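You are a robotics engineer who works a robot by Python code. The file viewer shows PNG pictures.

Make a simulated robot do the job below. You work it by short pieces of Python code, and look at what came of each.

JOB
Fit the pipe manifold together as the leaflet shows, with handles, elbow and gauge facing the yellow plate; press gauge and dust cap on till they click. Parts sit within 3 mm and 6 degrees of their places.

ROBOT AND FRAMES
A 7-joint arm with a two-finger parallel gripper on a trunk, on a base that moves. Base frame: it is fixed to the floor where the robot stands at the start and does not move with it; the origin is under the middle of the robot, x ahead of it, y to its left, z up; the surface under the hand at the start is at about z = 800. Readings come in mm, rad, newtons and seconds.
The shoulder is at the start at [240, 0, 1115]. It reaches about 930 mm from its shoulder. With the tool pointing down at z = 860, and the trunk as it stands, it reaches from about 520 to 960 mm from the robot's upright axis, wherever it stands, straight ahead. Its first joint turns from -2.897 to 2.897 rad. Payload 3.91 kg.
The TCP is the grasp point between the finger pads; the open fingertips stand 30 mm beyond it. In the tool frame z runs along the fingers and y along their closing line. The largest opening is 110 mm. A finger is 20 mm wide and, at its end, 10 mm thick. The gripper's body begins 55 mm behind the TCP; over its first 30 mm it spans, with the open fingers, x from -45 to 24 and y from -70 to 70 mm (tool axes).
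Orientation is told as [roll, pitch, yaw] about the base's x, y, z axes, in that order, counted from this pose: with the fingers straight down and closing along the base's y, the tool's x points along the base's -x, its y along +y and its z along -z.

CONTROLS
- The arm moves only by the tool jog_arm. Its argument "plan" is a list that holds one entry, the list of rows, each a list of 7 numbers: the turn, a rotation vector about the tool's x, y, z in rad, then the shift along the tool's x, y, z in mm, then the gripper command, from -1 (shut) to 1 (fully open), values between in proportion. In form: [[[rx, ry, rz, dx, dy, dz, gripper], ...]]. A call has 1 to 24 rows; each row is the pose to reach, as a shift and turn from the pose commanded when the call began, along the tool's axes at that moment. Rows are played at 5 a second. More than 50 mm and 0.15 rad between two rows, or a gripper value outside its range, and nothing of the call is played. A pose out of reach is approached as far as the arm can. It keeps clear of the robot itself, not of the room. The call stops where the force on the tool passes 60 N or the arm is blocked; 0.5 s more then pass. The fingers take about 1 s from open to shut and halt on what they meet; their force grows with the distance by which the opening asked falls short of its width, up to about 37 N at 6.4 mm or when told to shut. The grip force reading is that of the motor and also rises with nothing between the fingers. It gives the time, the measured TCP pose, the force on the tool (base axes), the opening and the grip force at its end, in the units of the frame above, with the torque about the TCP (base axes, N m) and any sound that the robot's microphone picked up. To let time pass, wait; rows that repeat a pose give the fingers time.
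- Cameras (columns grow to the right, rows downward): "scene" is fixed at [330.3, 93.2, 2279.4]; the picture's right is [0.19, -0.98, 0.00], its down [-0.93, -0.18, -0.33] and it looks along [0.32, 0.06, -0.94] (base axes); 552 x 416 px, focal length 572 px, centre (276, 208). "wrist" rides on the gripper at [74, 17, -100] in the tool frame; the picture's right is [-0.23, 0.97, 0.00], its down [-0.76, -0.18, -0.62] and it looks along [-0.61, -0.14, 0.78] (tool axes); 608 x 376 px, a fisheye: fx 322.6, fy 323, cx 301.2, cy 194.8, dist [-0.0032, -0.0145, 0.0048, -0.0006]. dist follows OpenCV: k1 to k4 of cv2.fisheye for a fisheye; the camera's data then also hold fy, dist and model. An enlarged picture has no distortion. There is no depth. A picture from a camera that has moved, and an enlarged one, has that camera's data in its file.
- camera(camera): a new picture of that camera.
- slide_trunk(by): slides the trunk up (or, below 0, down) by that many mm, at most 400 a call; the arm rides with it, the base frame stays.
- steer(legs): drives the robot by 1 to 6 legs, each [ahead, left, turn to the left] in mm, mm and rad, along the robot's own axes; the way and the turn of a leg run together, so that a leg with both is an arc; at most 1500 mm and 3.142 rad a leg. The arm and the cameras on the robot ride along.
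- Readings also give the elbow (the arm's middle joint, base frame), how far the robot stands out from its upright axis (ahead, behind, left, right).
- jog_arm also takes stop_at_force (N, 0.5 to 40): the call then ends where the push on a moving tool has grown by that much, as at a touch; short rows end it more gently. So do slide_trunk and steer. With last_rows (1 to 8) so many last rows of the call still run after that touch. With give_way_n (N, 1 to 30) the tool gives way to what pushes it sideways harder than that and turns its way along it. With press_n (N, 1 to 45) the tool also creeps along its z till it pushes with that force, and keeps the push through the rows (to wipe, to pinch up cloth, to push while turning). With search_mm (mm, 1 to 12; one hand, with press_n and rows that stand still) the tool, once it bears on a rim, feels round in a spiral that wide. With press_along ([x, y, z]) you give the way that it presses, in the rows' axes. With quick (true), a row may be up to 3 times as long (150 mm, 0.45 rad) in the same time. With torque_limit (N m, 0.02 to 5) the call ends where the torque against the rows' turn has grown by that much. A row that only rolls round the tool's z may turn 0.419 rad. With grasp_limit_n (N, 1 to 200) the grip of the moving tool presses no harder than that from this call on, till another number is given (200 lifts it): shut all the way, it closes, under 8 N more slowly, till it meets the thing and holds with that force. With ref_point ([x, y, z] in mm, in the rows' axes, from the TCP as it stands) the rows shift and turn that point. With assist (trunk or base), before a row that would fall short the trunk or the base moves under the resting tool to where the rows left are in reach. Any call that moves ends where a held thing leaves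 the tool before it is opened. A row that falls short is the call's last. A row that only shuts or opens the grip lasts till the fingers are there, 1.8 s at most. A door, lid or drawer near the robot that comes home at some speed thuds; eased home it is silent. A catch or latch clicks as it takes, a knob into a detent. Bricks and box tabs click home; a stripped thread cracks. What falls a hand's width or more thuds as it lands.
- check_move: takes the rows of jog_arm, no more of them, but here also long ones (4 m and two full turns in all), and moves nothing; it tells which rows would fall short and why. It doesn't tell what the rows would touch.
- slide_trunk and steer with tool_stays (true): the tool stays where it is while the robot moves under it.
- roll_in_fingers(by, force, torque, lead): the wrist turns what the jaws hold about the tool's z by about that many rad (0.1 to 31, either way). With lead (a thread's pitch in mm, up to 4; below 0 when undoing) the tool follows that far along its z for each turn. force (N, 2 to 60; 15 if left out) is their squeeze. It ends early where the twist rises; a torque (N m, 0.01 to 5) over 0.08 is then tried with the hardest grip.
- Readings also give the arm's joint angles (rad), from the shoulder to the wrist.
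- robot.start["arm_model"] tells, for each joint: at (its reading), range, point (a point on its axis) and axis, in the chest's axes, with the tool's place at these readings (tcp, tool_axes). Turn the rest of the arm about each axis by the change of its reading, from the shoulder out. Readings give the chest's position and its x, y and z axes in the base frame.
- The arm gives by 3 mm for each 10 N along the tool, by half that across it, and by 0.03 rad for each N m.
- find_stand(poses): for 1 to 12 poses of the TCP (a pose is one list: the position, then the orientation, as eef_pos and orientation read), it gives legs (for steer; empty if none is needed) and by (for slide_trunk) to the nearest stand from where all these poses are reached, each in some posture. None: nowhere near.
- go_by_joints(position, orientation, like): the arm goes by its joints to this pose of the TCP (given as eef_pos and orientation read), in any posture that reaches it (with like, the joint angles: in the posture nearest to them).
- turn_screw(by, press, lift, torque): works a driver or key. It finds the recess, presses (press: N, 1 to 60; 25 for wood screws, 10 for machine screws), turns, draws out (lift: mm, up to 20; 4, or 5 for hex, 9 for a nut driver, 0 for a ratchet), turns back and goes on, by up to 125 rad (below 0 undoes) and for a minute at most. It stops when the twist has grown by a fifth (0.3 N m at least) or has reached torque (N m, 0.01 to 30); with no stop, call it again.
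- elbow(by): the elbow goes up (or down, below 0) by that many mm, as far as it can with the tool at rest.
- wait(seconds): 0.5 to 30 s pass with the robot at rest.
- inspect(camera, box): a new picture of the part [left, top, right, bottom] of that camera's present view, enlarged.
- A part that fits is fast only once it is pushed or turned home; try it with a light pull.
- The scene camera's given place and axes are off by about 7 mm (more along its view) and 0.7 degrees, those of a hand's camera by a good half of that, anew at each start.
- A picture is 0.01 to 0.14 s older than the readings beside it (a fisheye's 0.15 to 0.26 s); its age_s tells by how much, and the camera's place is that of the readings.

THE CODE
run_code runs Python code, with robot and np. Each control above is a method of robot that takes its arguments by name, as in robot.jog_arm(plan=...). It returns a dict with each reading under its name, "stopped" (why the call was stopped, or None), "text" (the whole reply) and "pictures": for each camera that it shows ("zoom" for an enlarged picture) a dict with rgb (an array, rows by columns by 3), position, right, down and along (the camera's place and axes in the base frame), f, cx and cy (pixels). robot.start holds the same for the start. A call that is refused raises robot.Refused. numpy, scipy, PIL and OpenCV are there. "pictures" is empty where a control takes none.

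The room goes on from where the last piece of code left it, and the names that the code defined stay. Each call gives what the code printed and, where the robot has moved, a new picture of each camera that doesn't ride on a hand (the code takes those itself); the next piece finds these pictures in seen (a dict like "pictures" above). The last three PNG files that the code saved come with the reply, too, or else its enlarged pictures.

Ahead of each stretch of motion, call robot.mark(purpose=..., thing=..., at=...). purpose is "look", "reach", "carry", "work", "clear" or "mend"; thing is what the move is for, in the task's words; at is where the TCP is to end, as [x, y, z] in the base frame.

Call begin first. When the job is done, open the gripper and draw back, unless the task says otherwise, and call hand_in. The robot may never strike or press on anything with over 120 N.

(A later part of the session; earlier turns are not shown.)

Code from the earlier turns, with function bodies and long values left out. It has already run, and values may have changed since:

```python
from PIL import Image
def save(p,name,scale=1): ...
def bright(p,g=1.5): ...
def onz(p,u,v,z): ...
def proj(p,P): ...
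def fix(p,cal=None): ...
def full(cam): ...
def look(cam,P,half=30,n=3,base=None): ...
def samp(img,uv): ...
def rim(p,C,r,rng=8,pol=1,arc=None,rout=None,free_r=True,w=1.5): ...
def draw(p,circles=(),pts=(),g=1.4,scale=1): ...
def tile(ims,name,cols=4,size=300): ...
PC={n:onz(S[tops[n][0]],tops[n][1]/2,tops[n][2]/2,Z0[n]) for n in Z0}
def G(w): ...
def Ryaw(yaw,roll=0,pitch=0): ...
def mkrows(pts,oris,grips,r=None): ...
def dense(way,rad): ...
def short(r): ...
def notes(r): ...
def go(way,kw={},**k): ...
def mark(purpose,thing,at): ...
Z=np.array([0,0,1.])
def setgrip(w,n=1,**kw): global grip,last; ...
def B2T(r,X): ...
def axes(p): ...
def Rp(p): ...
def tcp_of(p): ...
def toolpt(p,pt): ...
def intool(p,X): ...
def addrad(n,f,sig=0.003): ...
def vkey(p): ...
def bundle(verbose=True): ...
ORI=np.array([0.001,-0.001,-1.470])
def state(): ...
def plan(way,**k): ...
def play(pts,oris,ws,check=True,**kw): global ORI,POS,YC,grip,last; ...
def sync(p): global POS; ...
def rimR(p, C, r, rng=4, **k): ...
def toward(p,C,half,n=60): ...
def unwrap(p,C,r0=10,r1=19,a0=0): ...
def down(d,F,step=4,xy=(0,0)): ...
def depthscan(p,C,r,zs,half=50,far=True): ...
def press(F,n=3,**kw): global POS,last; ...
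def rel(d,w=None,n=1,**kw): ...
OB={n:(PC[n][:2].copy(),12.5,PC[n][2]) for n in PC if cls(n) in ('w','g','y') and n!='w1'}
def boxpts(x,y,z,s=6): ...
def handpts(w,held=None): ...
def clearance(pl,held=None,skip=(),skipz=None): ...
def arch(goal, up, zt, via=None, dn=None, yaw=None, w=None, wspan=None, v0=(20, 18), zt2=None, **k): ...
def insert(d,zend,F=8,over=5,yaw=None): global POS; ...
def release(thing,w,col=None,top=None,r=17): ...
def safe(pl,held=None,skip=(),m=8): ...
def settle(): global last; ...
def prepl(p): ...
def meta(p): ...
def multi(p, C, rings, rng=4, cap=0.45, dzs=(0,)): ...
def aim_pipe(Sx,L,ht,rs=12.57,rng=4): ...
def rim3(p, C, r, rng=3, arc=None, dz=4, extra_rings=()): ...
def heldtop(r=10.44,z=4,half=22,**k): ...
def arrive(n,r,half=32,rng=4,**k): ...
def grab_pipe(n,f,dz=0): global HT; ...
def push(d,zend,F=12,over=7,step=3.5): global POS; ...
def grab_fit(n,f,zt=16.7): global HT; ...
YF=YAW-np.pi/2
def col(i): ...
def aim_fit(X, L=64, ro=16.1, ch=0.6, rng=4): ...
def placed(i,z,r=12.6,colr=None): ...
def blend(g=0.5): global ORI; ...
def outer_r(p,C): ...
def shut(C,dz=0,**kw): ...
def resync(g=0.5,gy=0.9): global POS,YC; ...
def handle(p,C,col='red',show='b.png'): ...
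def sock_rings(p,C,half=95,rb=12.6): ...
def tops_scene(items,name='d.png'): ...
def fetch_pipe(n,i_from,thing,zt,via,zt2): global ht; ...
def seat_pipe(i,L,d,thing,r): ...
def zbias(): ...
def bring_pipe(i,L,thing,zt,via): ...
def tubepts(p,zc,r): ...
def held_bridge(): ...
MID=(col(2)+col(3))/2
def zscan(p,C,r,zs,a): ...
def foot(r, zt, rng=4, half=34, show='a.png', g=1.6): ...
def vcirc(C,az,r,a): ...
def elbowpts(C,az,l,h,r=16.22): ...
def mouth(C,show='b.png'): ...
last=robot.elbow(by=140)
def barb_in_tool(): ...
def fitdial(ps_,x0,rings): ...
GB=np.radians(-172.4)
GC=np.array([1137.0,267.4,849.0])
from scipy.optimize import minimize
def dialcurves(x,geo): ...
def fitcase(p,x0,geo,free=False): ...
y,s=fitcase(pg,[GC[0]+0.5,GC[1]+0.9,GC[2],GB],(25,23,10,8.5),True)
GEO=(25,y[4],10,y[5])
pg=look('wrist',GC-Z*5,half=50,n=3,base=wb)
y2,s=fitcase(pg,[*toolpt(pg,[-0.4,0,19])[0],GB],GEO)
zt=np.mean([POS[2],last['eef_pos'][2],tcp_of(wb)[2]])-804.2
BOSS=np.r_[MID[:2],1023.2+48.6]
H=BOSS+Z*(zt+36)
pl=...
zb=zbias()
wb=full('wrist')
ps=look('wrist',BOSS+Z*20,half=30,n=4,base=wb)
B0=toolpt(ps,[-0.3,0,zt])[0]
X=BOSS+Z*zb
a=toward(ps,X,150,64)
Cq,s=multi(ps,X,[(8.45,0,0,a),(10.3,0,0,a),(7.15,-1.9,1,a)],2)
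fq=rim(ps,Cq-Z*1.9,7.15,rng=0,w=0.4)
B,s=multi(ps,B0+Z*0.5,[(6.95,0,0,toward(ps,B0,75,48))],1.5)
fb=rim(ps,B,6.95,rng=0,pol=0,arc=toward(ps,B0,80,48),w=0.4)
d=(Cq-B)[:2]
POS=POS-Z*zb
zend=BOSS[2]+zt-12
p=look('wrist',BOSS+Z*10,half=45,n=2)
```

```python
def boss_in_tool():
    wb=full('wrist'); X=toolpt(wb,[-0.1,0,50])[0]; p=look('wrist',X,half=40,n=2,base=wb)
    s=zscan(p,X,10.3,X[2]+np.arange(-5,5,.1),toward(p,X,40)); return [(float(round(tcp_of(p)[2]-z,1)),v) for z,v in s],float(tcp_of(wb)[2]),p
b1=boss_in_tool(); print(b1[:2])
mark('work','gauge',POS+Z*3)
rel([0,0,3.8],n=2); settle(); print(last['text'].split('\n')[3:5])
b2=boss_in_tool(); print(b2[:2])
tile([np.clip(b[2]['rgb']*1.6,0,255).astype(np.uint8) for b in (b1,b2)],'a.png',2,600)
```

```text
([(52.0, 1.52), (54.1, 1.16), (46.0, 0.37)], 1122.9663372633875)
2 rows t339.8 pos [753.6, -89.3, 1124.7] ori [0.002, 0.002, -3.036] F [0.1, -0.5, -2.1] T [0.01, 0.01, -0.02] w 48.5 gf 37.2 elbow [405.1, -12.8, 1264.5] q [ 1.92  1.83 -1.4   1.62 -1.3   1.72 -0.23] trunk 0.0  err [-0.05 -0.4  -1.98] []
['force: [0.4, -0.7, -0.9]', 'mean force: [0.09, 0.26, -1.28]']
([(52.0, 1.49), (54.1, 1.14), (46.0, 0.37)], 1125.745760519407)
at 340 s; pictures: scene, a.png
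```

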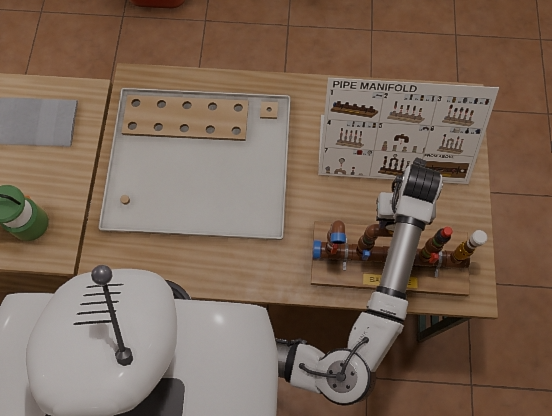

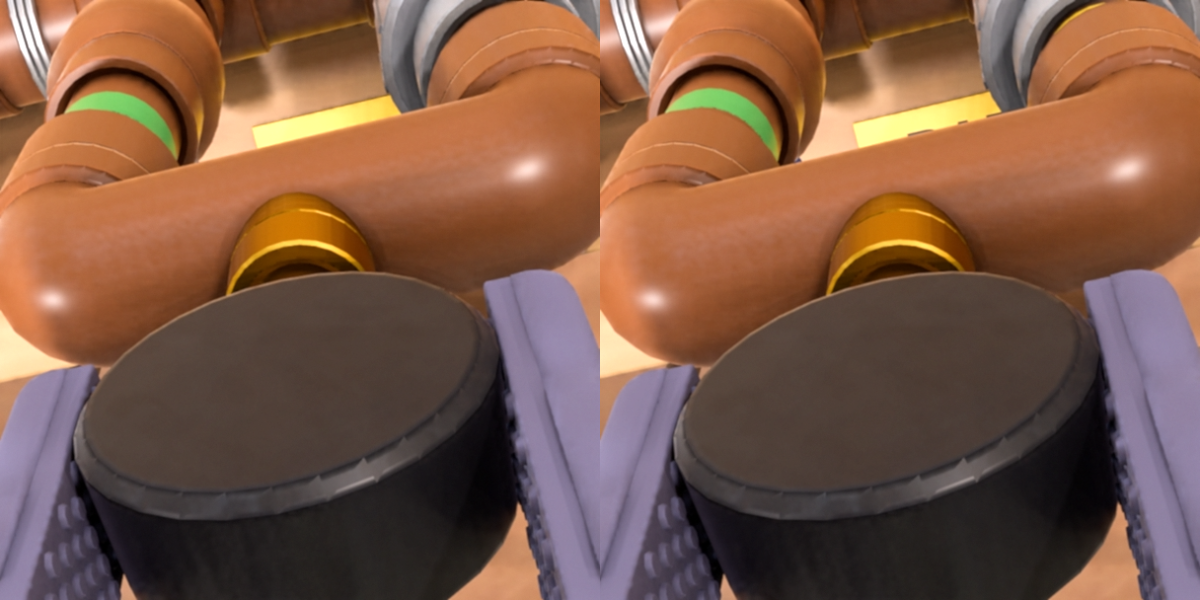

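```python
a=POS.copy(); play([a-Z*k for k in (3.5,7,10.5,14,17.5,21)],[ORI]*6,[0]*6,stop_at_force=15,check=False)
b3=boss_in_tool(); print(b3[:2])
tile([np.clip(b[2]['rgb']*1.6,0,255).astype(np.uint8) for b in (b1,b3)],'a.png',2,600)
```

```text
6 rows t341.8 pos [753.4, -89.1, 1123.4] ori [0.002, 0.002, -3.036] F [-0.7, -1.0, 1.7] T [0.04, 0.02, 0.03] w 48.5 gf 37.4 elbow [404.2, -10.8, 1266.3] q [ 1.92  1.83 -1.4   1.62 -1.3   1.72 -0.23] trunk 0.0 STOPPED stopped in row 5: the force on the tool changed by as much as was asked; the commanded pose now lies on the row's line, as far along as the tool got err [-0.25 -0.2  17.72] ["stopped in row 5: the force on the tool changed by as much as was asked; the commanded pose now lies on the row's line, as far along as the tool got"]
([(52.0, 1.51), (54.1, 1.15), (46.0, 0.37)], 1122.7741975601305)
at 342 s; pictures: scene, a.png
```

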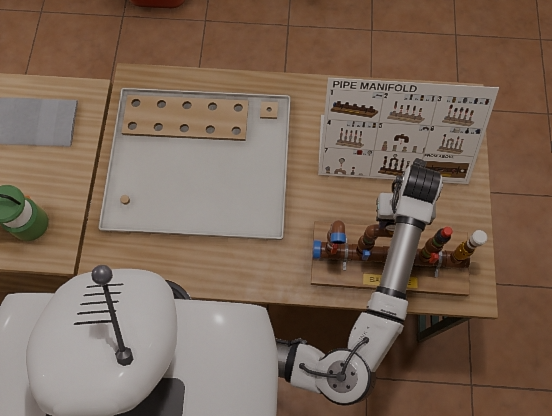

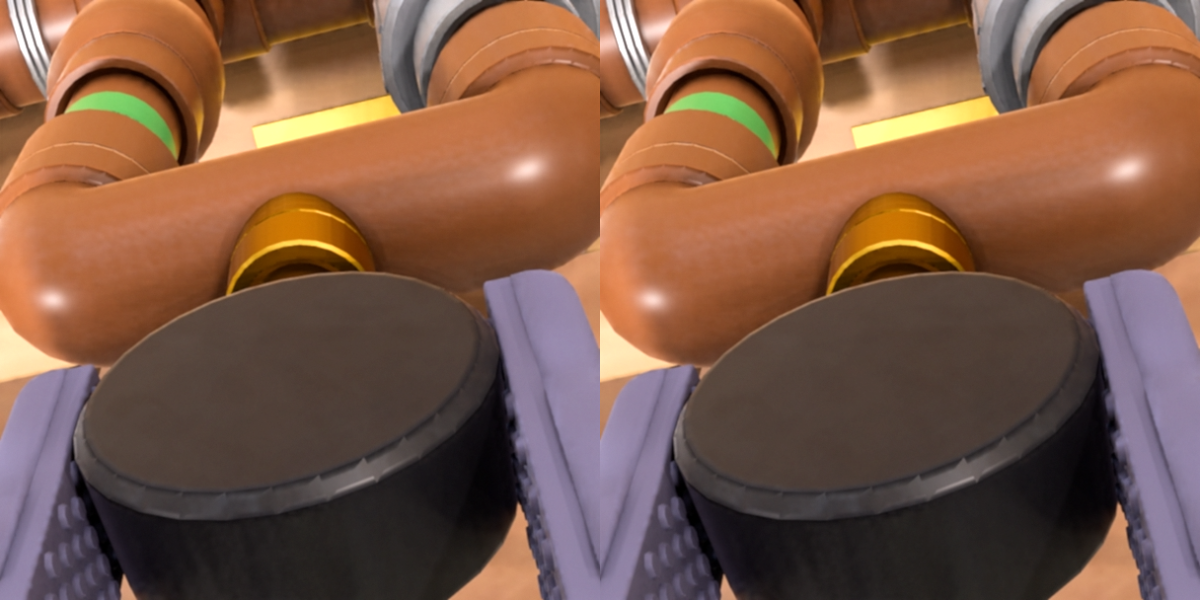

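```python
release('gauge',76); OB['gauge']=(MID[:2].copy(),26,1130); resync()
a=POS.copy(); end=np.array([740,200,1200.])
pl=plan([a+Z*77,end],yaw=ORI[2],w=110,rad=[(20,80)],wspan=(70,20),v0=(20,18))
safe(pl,skip=('gauge',),m=10)
mark('clear','gauge',end); play(*pl); settle()
p=look('scene',np.array([760,-130,1000.]),half=240,n=5); save(bright(p,1.5),'a.png',2.2)
p1=look('scene',np.array([745,-30,1030.]),half=125,n=5); save(bright(p1,1.5),'b.png',2)
p2=look('scene',np.array([770,-225,1000.]),half=125,n=5); save(bright(p2,1.5),'c.png',2)
```

```text
grip t342.6 pos [752.3, -90.0, 1121.8] ori [0.002, 0.002, -3.036] F [-0.4, 0.2, 0.2] T [0.0, 0.0, 0.01] w 75.7 gf 0.1 elbow [404.2, -10.8, 1266.3] q [ 1.92  1.83 -1.4   1.62 -1.3   1.72 -0.23] trunk 0.0  ['mean force: [-0.19, -0.19, 1.29]', "joints allow a turn about the tool's z of: [1.396, -2.793]"]
12 rows; clearance [('gauge', 27), ('c2', 32), ('c3', 32), ('bm1', 32)]
12 rows t345.5 pos [739.9, 200.2, 1201.0] ori [-0.003, -0.001, -3.034] F [0.5, 0.1, -0.3] T [-0.01, 0.0, 0.0] w 108.5 gf 0.1 elbow [447.2, 4.3, 1313.9] q [ 1.78  1.94 -1.03  2.16 -0.95  1.77  0.57] trunk 0.0  err [-0.1  0.2  1. ] []
at 346 s; pictures: scene, a.png, b.png, c.png
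```

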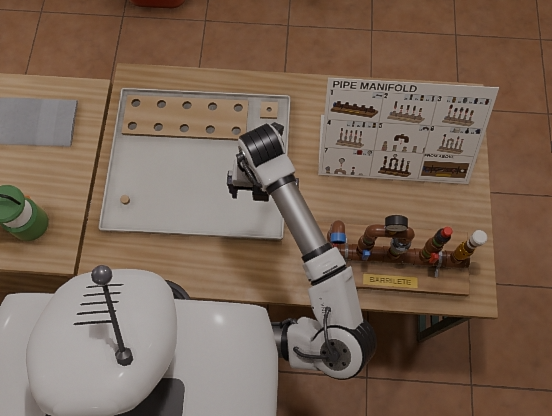

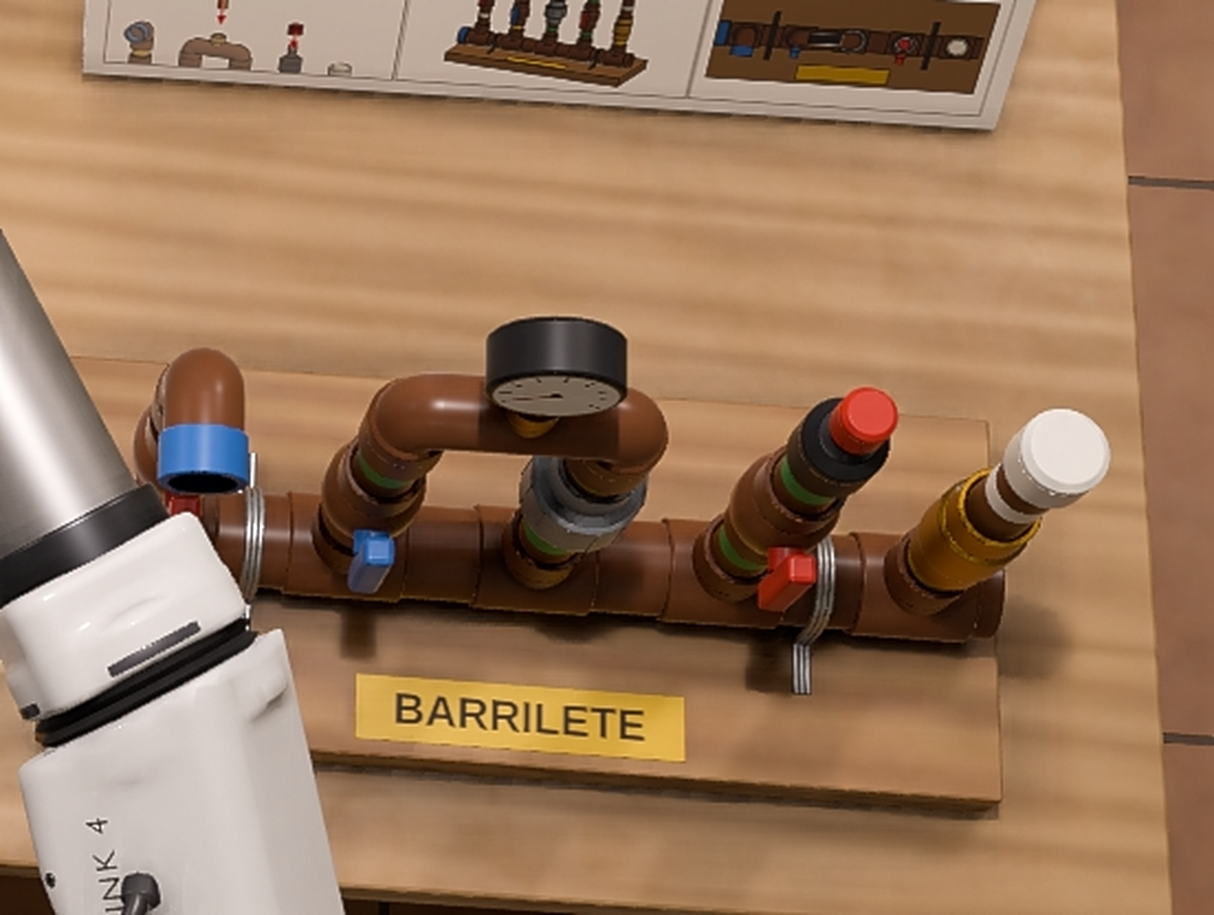

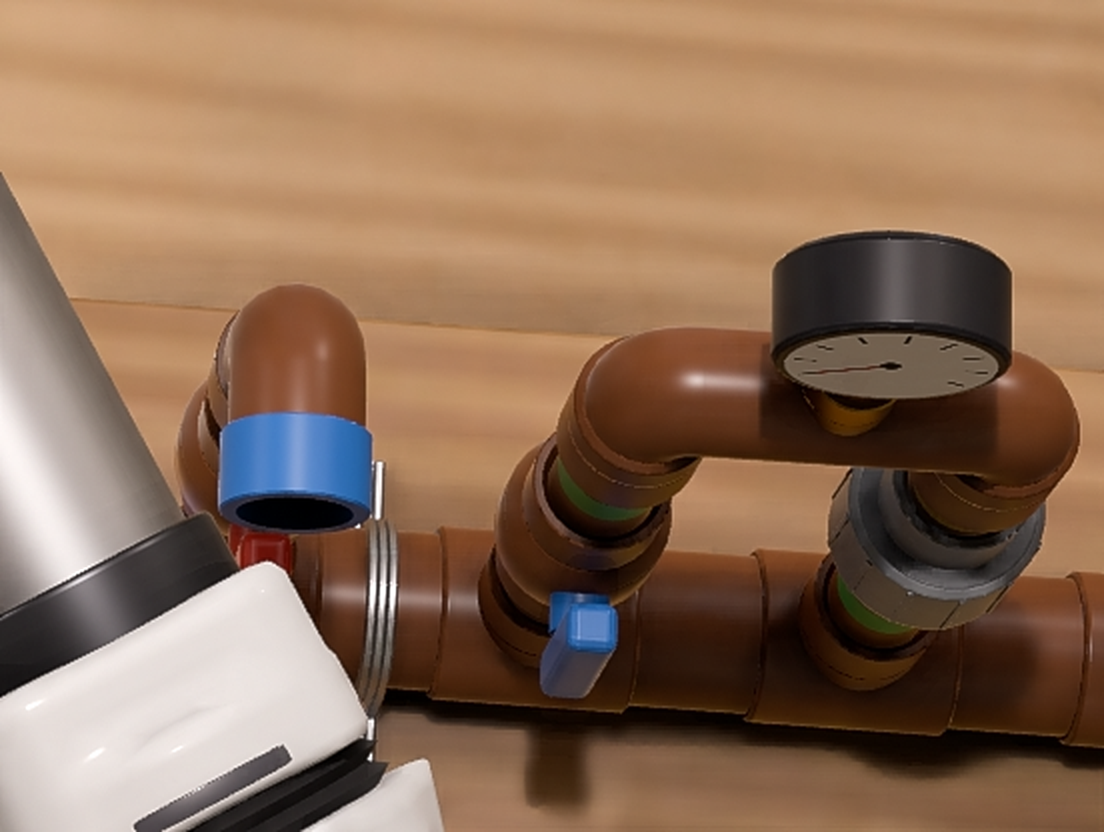

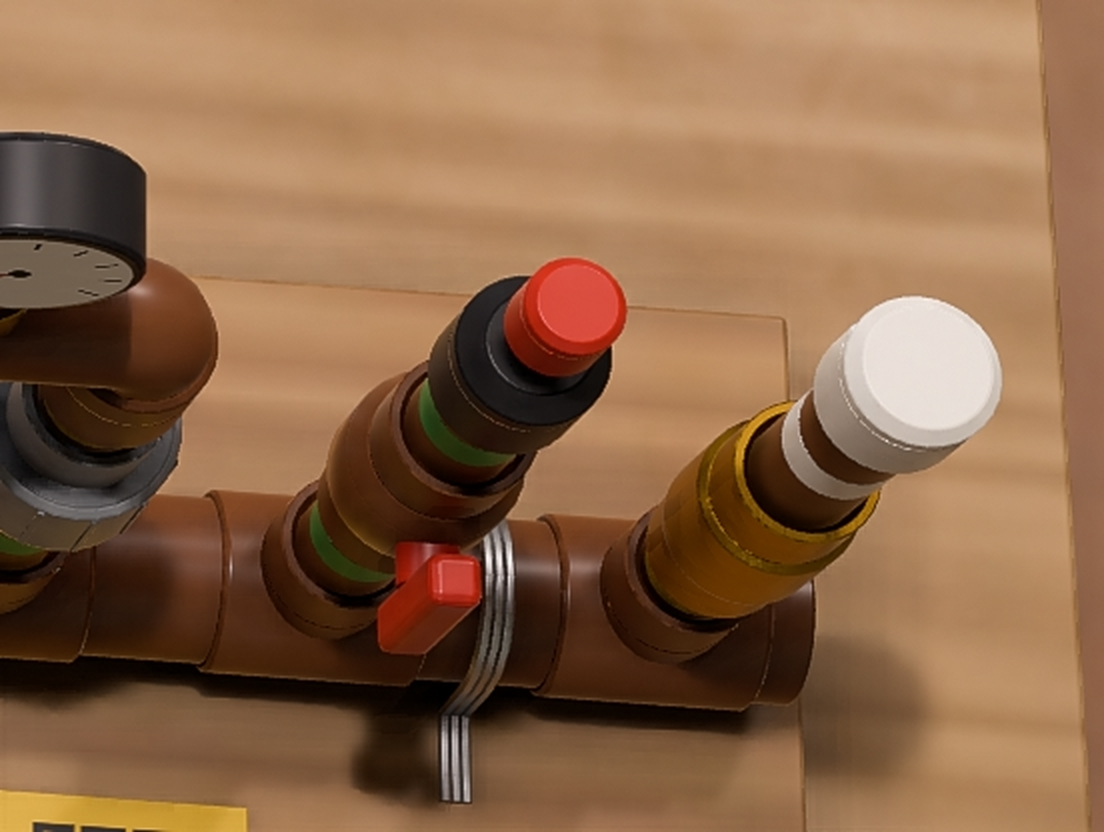

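```python
from PIL import Image
r = robot.camera(camera="scene")
p = r["pictures"]["scene"]
Image.fromarray(p["rgb"]).resize((1104,832), Image.LANCZOS).save("final_scene.png")
print({k:r[k] for k in r if k in ("eef_pos","orientation","opening","time")})
print(r["text"][:600])
try:
    print({k:np.round(PC[k],1) for k in PC if k.startswith('s')})
except Exception as e:
    print(e)
def proj(P,p):
    d=np.array(P)-np.array(p["position"])
    z=d@np.array(p["along"])
    return p["cx"]+p["f"]*(d@np.array(p["right"]))/z, p["cy"]+p["f"]*(d@np.array(p["down"]))/z
try:
    c=np.array(PC['s3'],float)
    u,v=proj([c[0],c[1],950],p)
    print(u,v)
    z=robot.inspect(camera="scene", box=[int(u-90),int(v-70),int(u+90),int(v+70)])
    Image.fromarray(z["pictures"]["zoom"]["rgb"]).save("final_zoom.png")
except Exception as e:
    print("err",e)
w = robot.camera(camera="wrist")
Image.fromarray(w["pictures"]["wrist"]["rgb"]).resize((1216,752), Image.LANCZOS).save("final_wrist.png")
```

```text
{}
taken
{'s1': array([741. ,  29.8, 889.9]), 's2': array([749.7, -49.5, 889.9]), 's3': array([ 758.4, -128.9,  889.9]), 's4': array([ 767.1, -208.3,  889.9]), 's5': array([ 775.8, -287.7,  889.9])}
399.96477068025786 242.3060742095795
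at 346 s; pictures: final_scene.png, final_zoom.png, final_wrist.png
```

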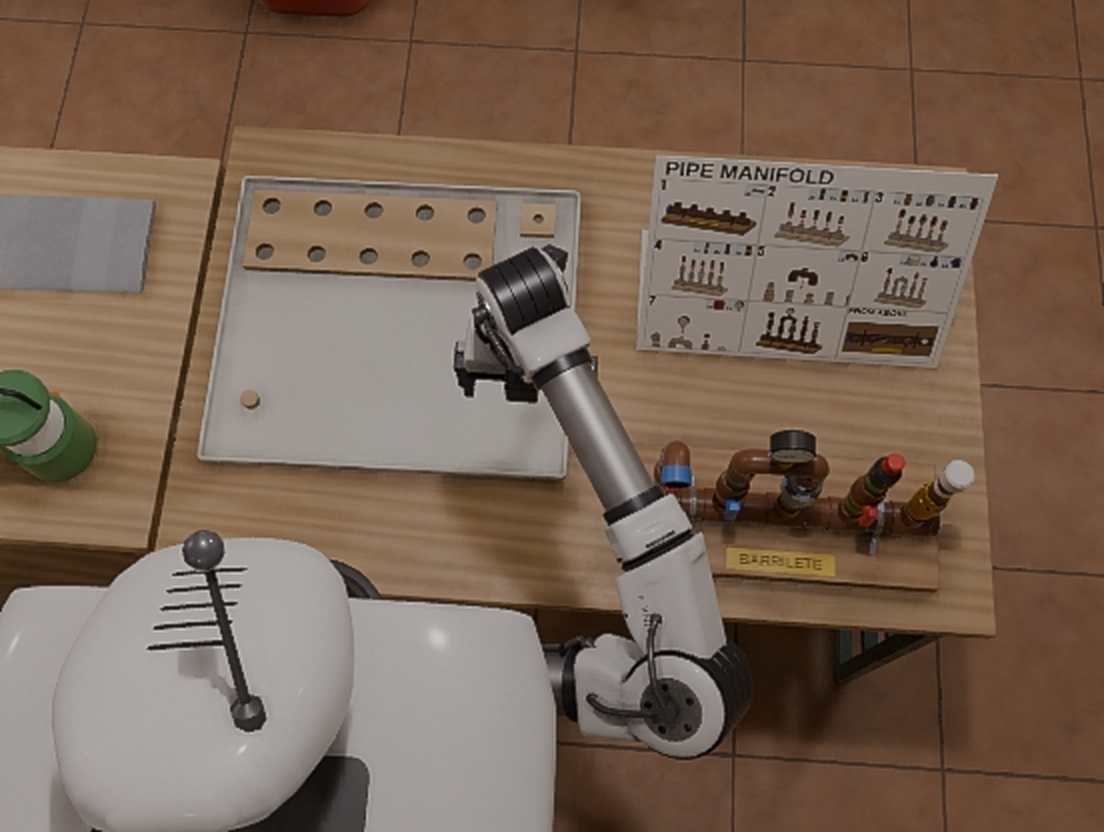

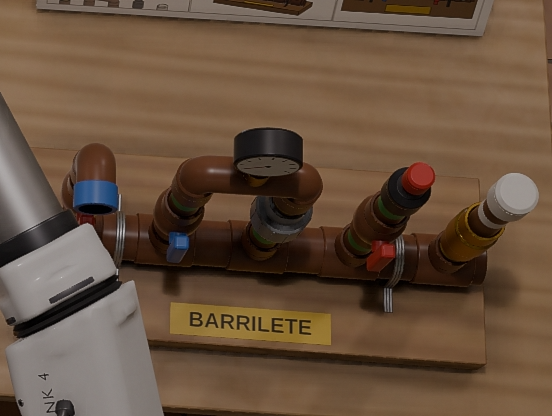

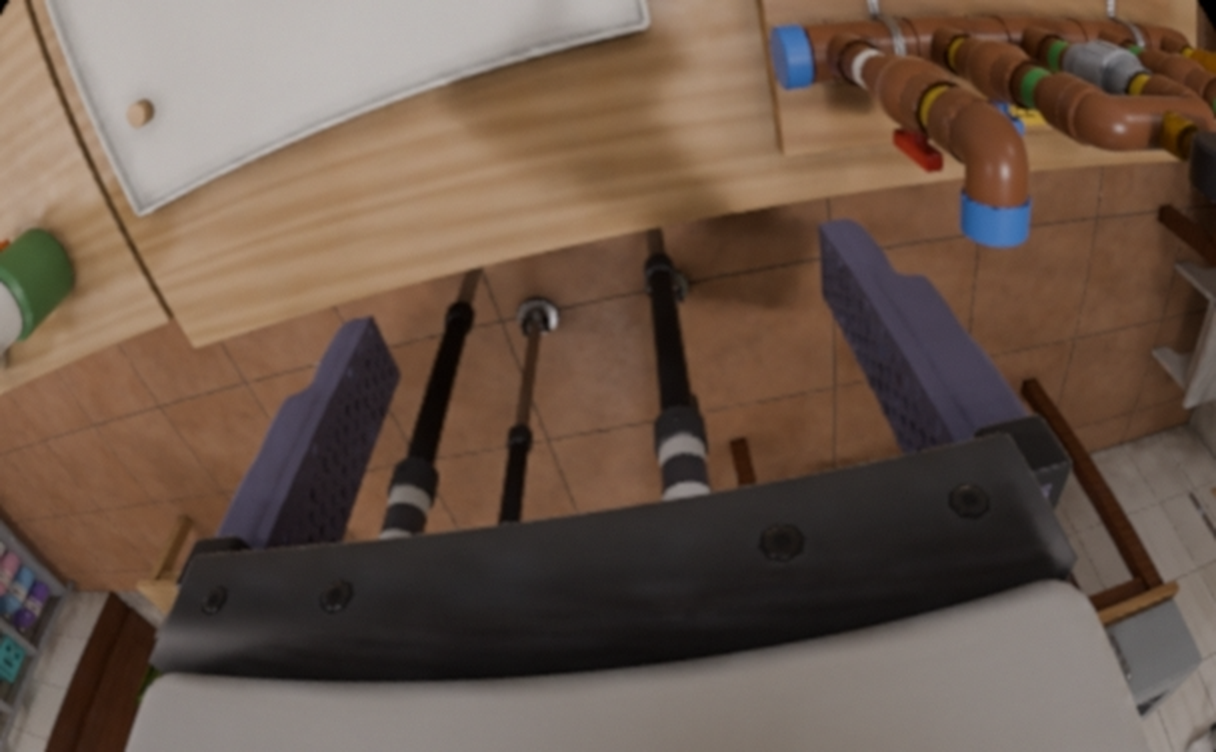

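```python
import inspect as _i
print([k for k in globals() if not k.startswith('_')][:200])
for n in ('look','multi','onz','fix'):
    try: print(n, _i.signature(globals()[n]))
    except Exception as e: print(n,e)
print({k:np.round(v,1) for k,v in PC.items()} if isinstance(PC,dict) else PC)
zg=robot.inspect(camera="scene", box=[376,208,416,238])["pictures"]["zoom"]
Image.fromarray(zg["rgb"]).resize((1104,832), Image.LANCZOS).save("g.png")
ze=robot.inspect(camera="scene", box=[318,217,358,247])["pictures"]["zoom"]
Image.fromarray(ze["rgb"]).resize((1104,832), Image.LANCZOS).save("e.png")
print({k:v for k,v in zg.items() if k!='rgb'}, zg['rgb'].shape)
```

```text
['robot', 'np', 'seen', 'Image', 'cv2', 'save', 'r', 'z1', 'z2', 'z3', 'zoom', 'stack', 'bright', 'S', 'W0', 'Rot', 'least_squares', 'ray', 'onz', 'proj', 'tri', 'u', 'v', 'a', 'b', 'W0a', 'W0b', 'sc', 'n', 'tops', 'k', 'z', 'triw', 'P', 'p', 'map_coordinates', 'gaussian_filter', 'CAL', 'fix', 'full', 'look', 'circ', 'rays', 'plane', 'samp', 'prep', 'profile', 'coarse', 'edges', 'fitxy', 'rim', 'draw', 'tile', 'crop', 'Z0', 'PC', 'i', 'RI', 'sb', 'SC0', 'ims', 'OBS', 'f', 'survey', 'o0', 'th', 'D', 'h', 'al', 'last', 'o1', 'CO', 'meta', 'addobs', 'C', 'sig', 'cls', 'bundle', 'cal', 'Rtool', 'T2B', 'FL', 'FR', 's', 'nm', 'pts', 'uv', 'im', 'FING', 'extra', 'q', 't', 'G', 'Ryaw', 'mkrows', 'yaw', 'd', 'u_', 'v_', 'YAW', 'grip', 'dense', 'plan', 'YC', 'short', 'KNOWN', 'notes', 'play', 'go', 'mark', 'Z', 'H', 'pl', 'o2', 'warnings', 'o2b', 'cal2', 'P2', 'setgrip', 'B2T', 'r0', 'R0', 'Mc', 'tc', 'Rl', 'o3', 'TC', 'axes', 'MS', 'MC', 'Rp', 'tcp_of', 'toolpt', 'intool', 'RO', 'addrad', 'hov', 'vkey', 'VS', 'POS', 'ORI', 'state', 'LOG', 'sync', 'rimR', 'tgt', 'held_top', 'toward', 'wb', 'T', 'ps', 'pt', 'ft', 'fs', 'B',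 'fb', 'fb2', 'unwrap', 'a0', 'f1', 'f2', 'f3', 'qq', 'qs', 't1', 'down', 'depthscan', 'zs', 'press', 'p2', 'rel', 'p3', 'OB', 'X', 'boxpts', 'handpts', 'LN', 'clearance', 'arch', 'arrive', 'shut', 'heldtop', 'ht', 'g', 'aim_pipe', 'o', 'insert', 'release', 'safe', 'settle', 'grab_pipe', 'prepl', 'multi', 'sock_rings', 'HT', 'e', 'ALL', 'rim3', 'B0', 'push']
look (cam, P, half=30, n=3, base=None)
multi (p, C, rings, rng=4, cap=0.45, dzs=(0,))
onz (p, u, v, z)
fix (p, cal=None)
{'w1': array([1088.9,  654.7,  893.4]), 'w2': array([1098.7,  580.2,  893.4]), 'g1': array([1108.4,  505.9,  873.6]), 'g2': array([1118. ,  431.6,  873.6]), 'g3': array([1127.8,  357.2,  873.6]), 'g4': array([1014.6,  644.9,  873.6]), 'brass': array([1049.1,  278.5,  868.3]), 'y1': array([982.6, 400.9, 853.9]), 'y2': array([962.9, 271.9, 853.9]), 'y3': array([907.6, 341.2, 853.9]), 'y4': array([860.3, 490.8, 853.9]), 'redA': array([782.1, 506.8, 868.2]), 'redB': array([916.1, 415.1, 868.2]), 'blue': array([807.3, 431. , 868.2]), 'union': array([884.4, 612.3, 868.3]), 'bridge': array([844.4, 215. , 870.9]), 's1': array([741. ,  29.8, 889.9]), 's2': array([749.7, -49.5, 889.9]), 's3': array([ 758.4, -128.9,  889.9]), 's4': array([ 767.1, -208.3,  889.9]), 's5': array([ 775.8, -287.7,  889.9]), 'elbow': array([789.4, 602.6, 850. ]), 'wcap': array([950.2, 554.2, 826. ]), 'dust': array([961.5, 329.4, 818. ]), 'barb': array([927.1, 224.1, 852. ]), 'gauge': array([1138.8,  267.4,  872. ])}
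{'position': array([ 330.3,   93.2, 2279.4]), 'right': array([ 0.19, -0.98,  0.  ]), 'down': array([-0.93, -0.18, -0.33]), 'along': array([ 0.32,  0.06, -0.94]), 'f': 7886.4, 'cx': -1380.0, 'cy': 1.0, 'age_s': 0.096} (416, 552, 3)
at 346 s; pictures: g.png, e.png
```

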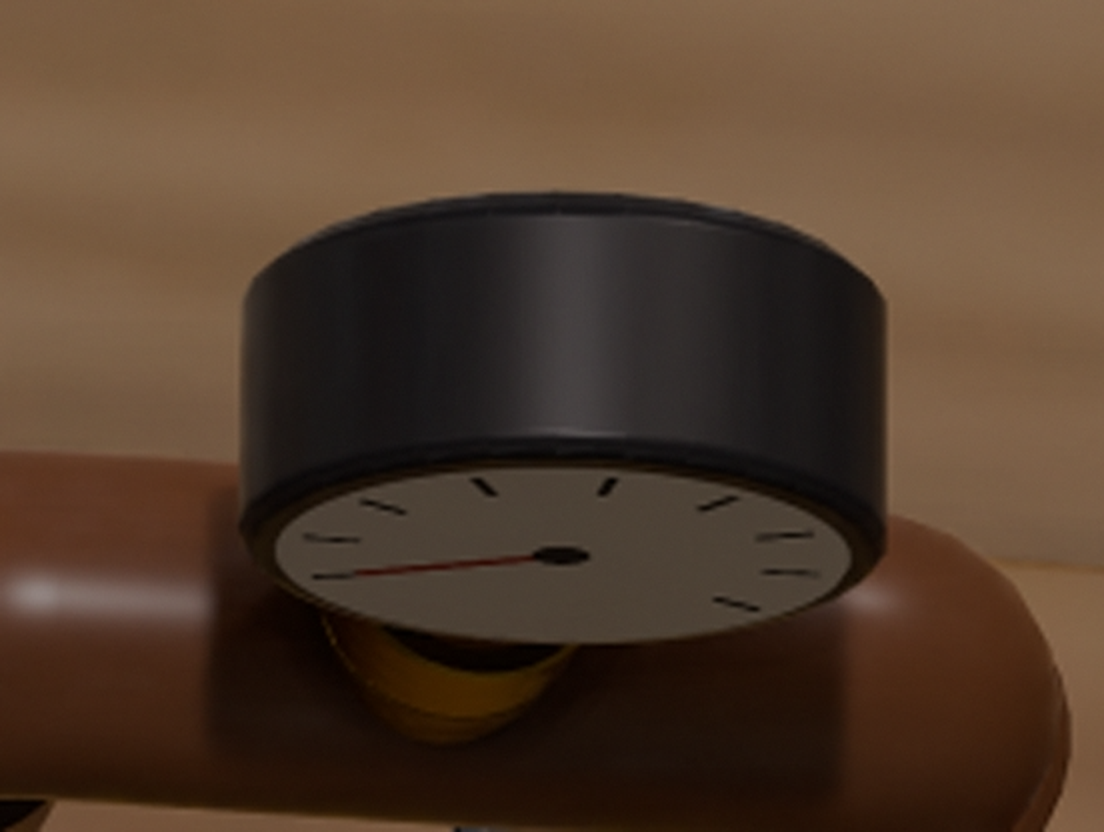

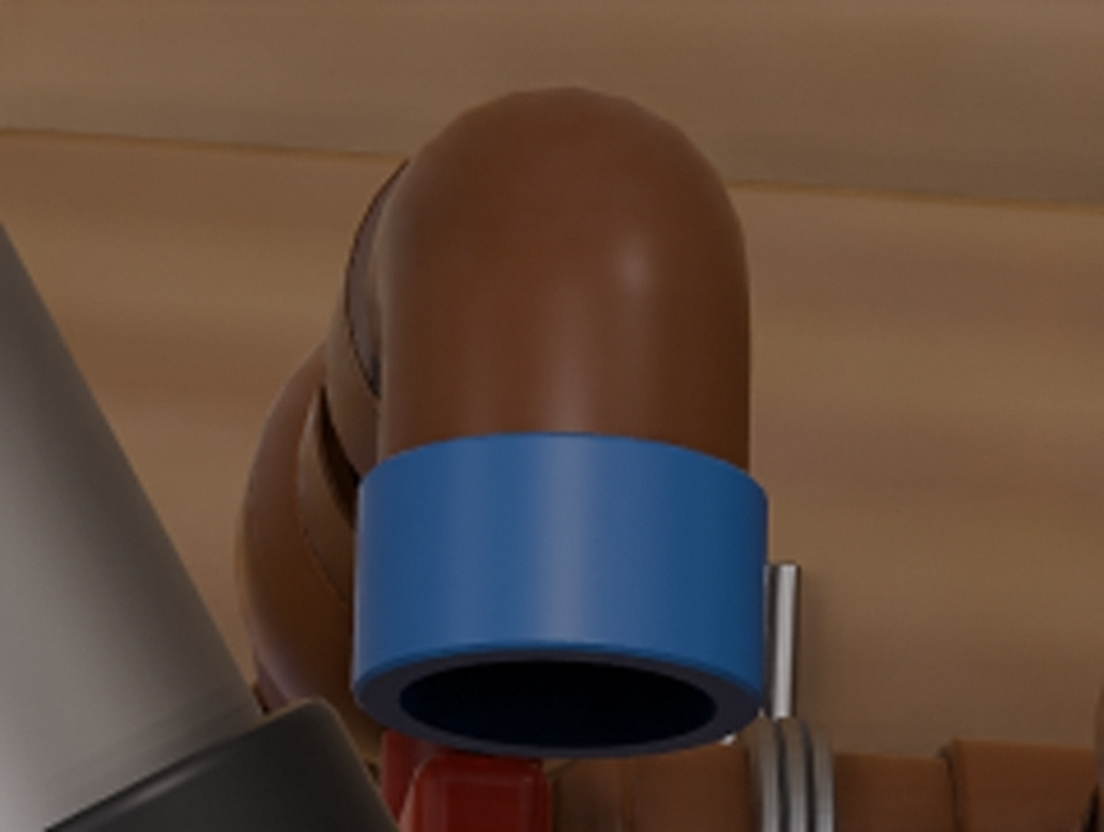

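Request:
hand_in()

```text
Handed in.
```

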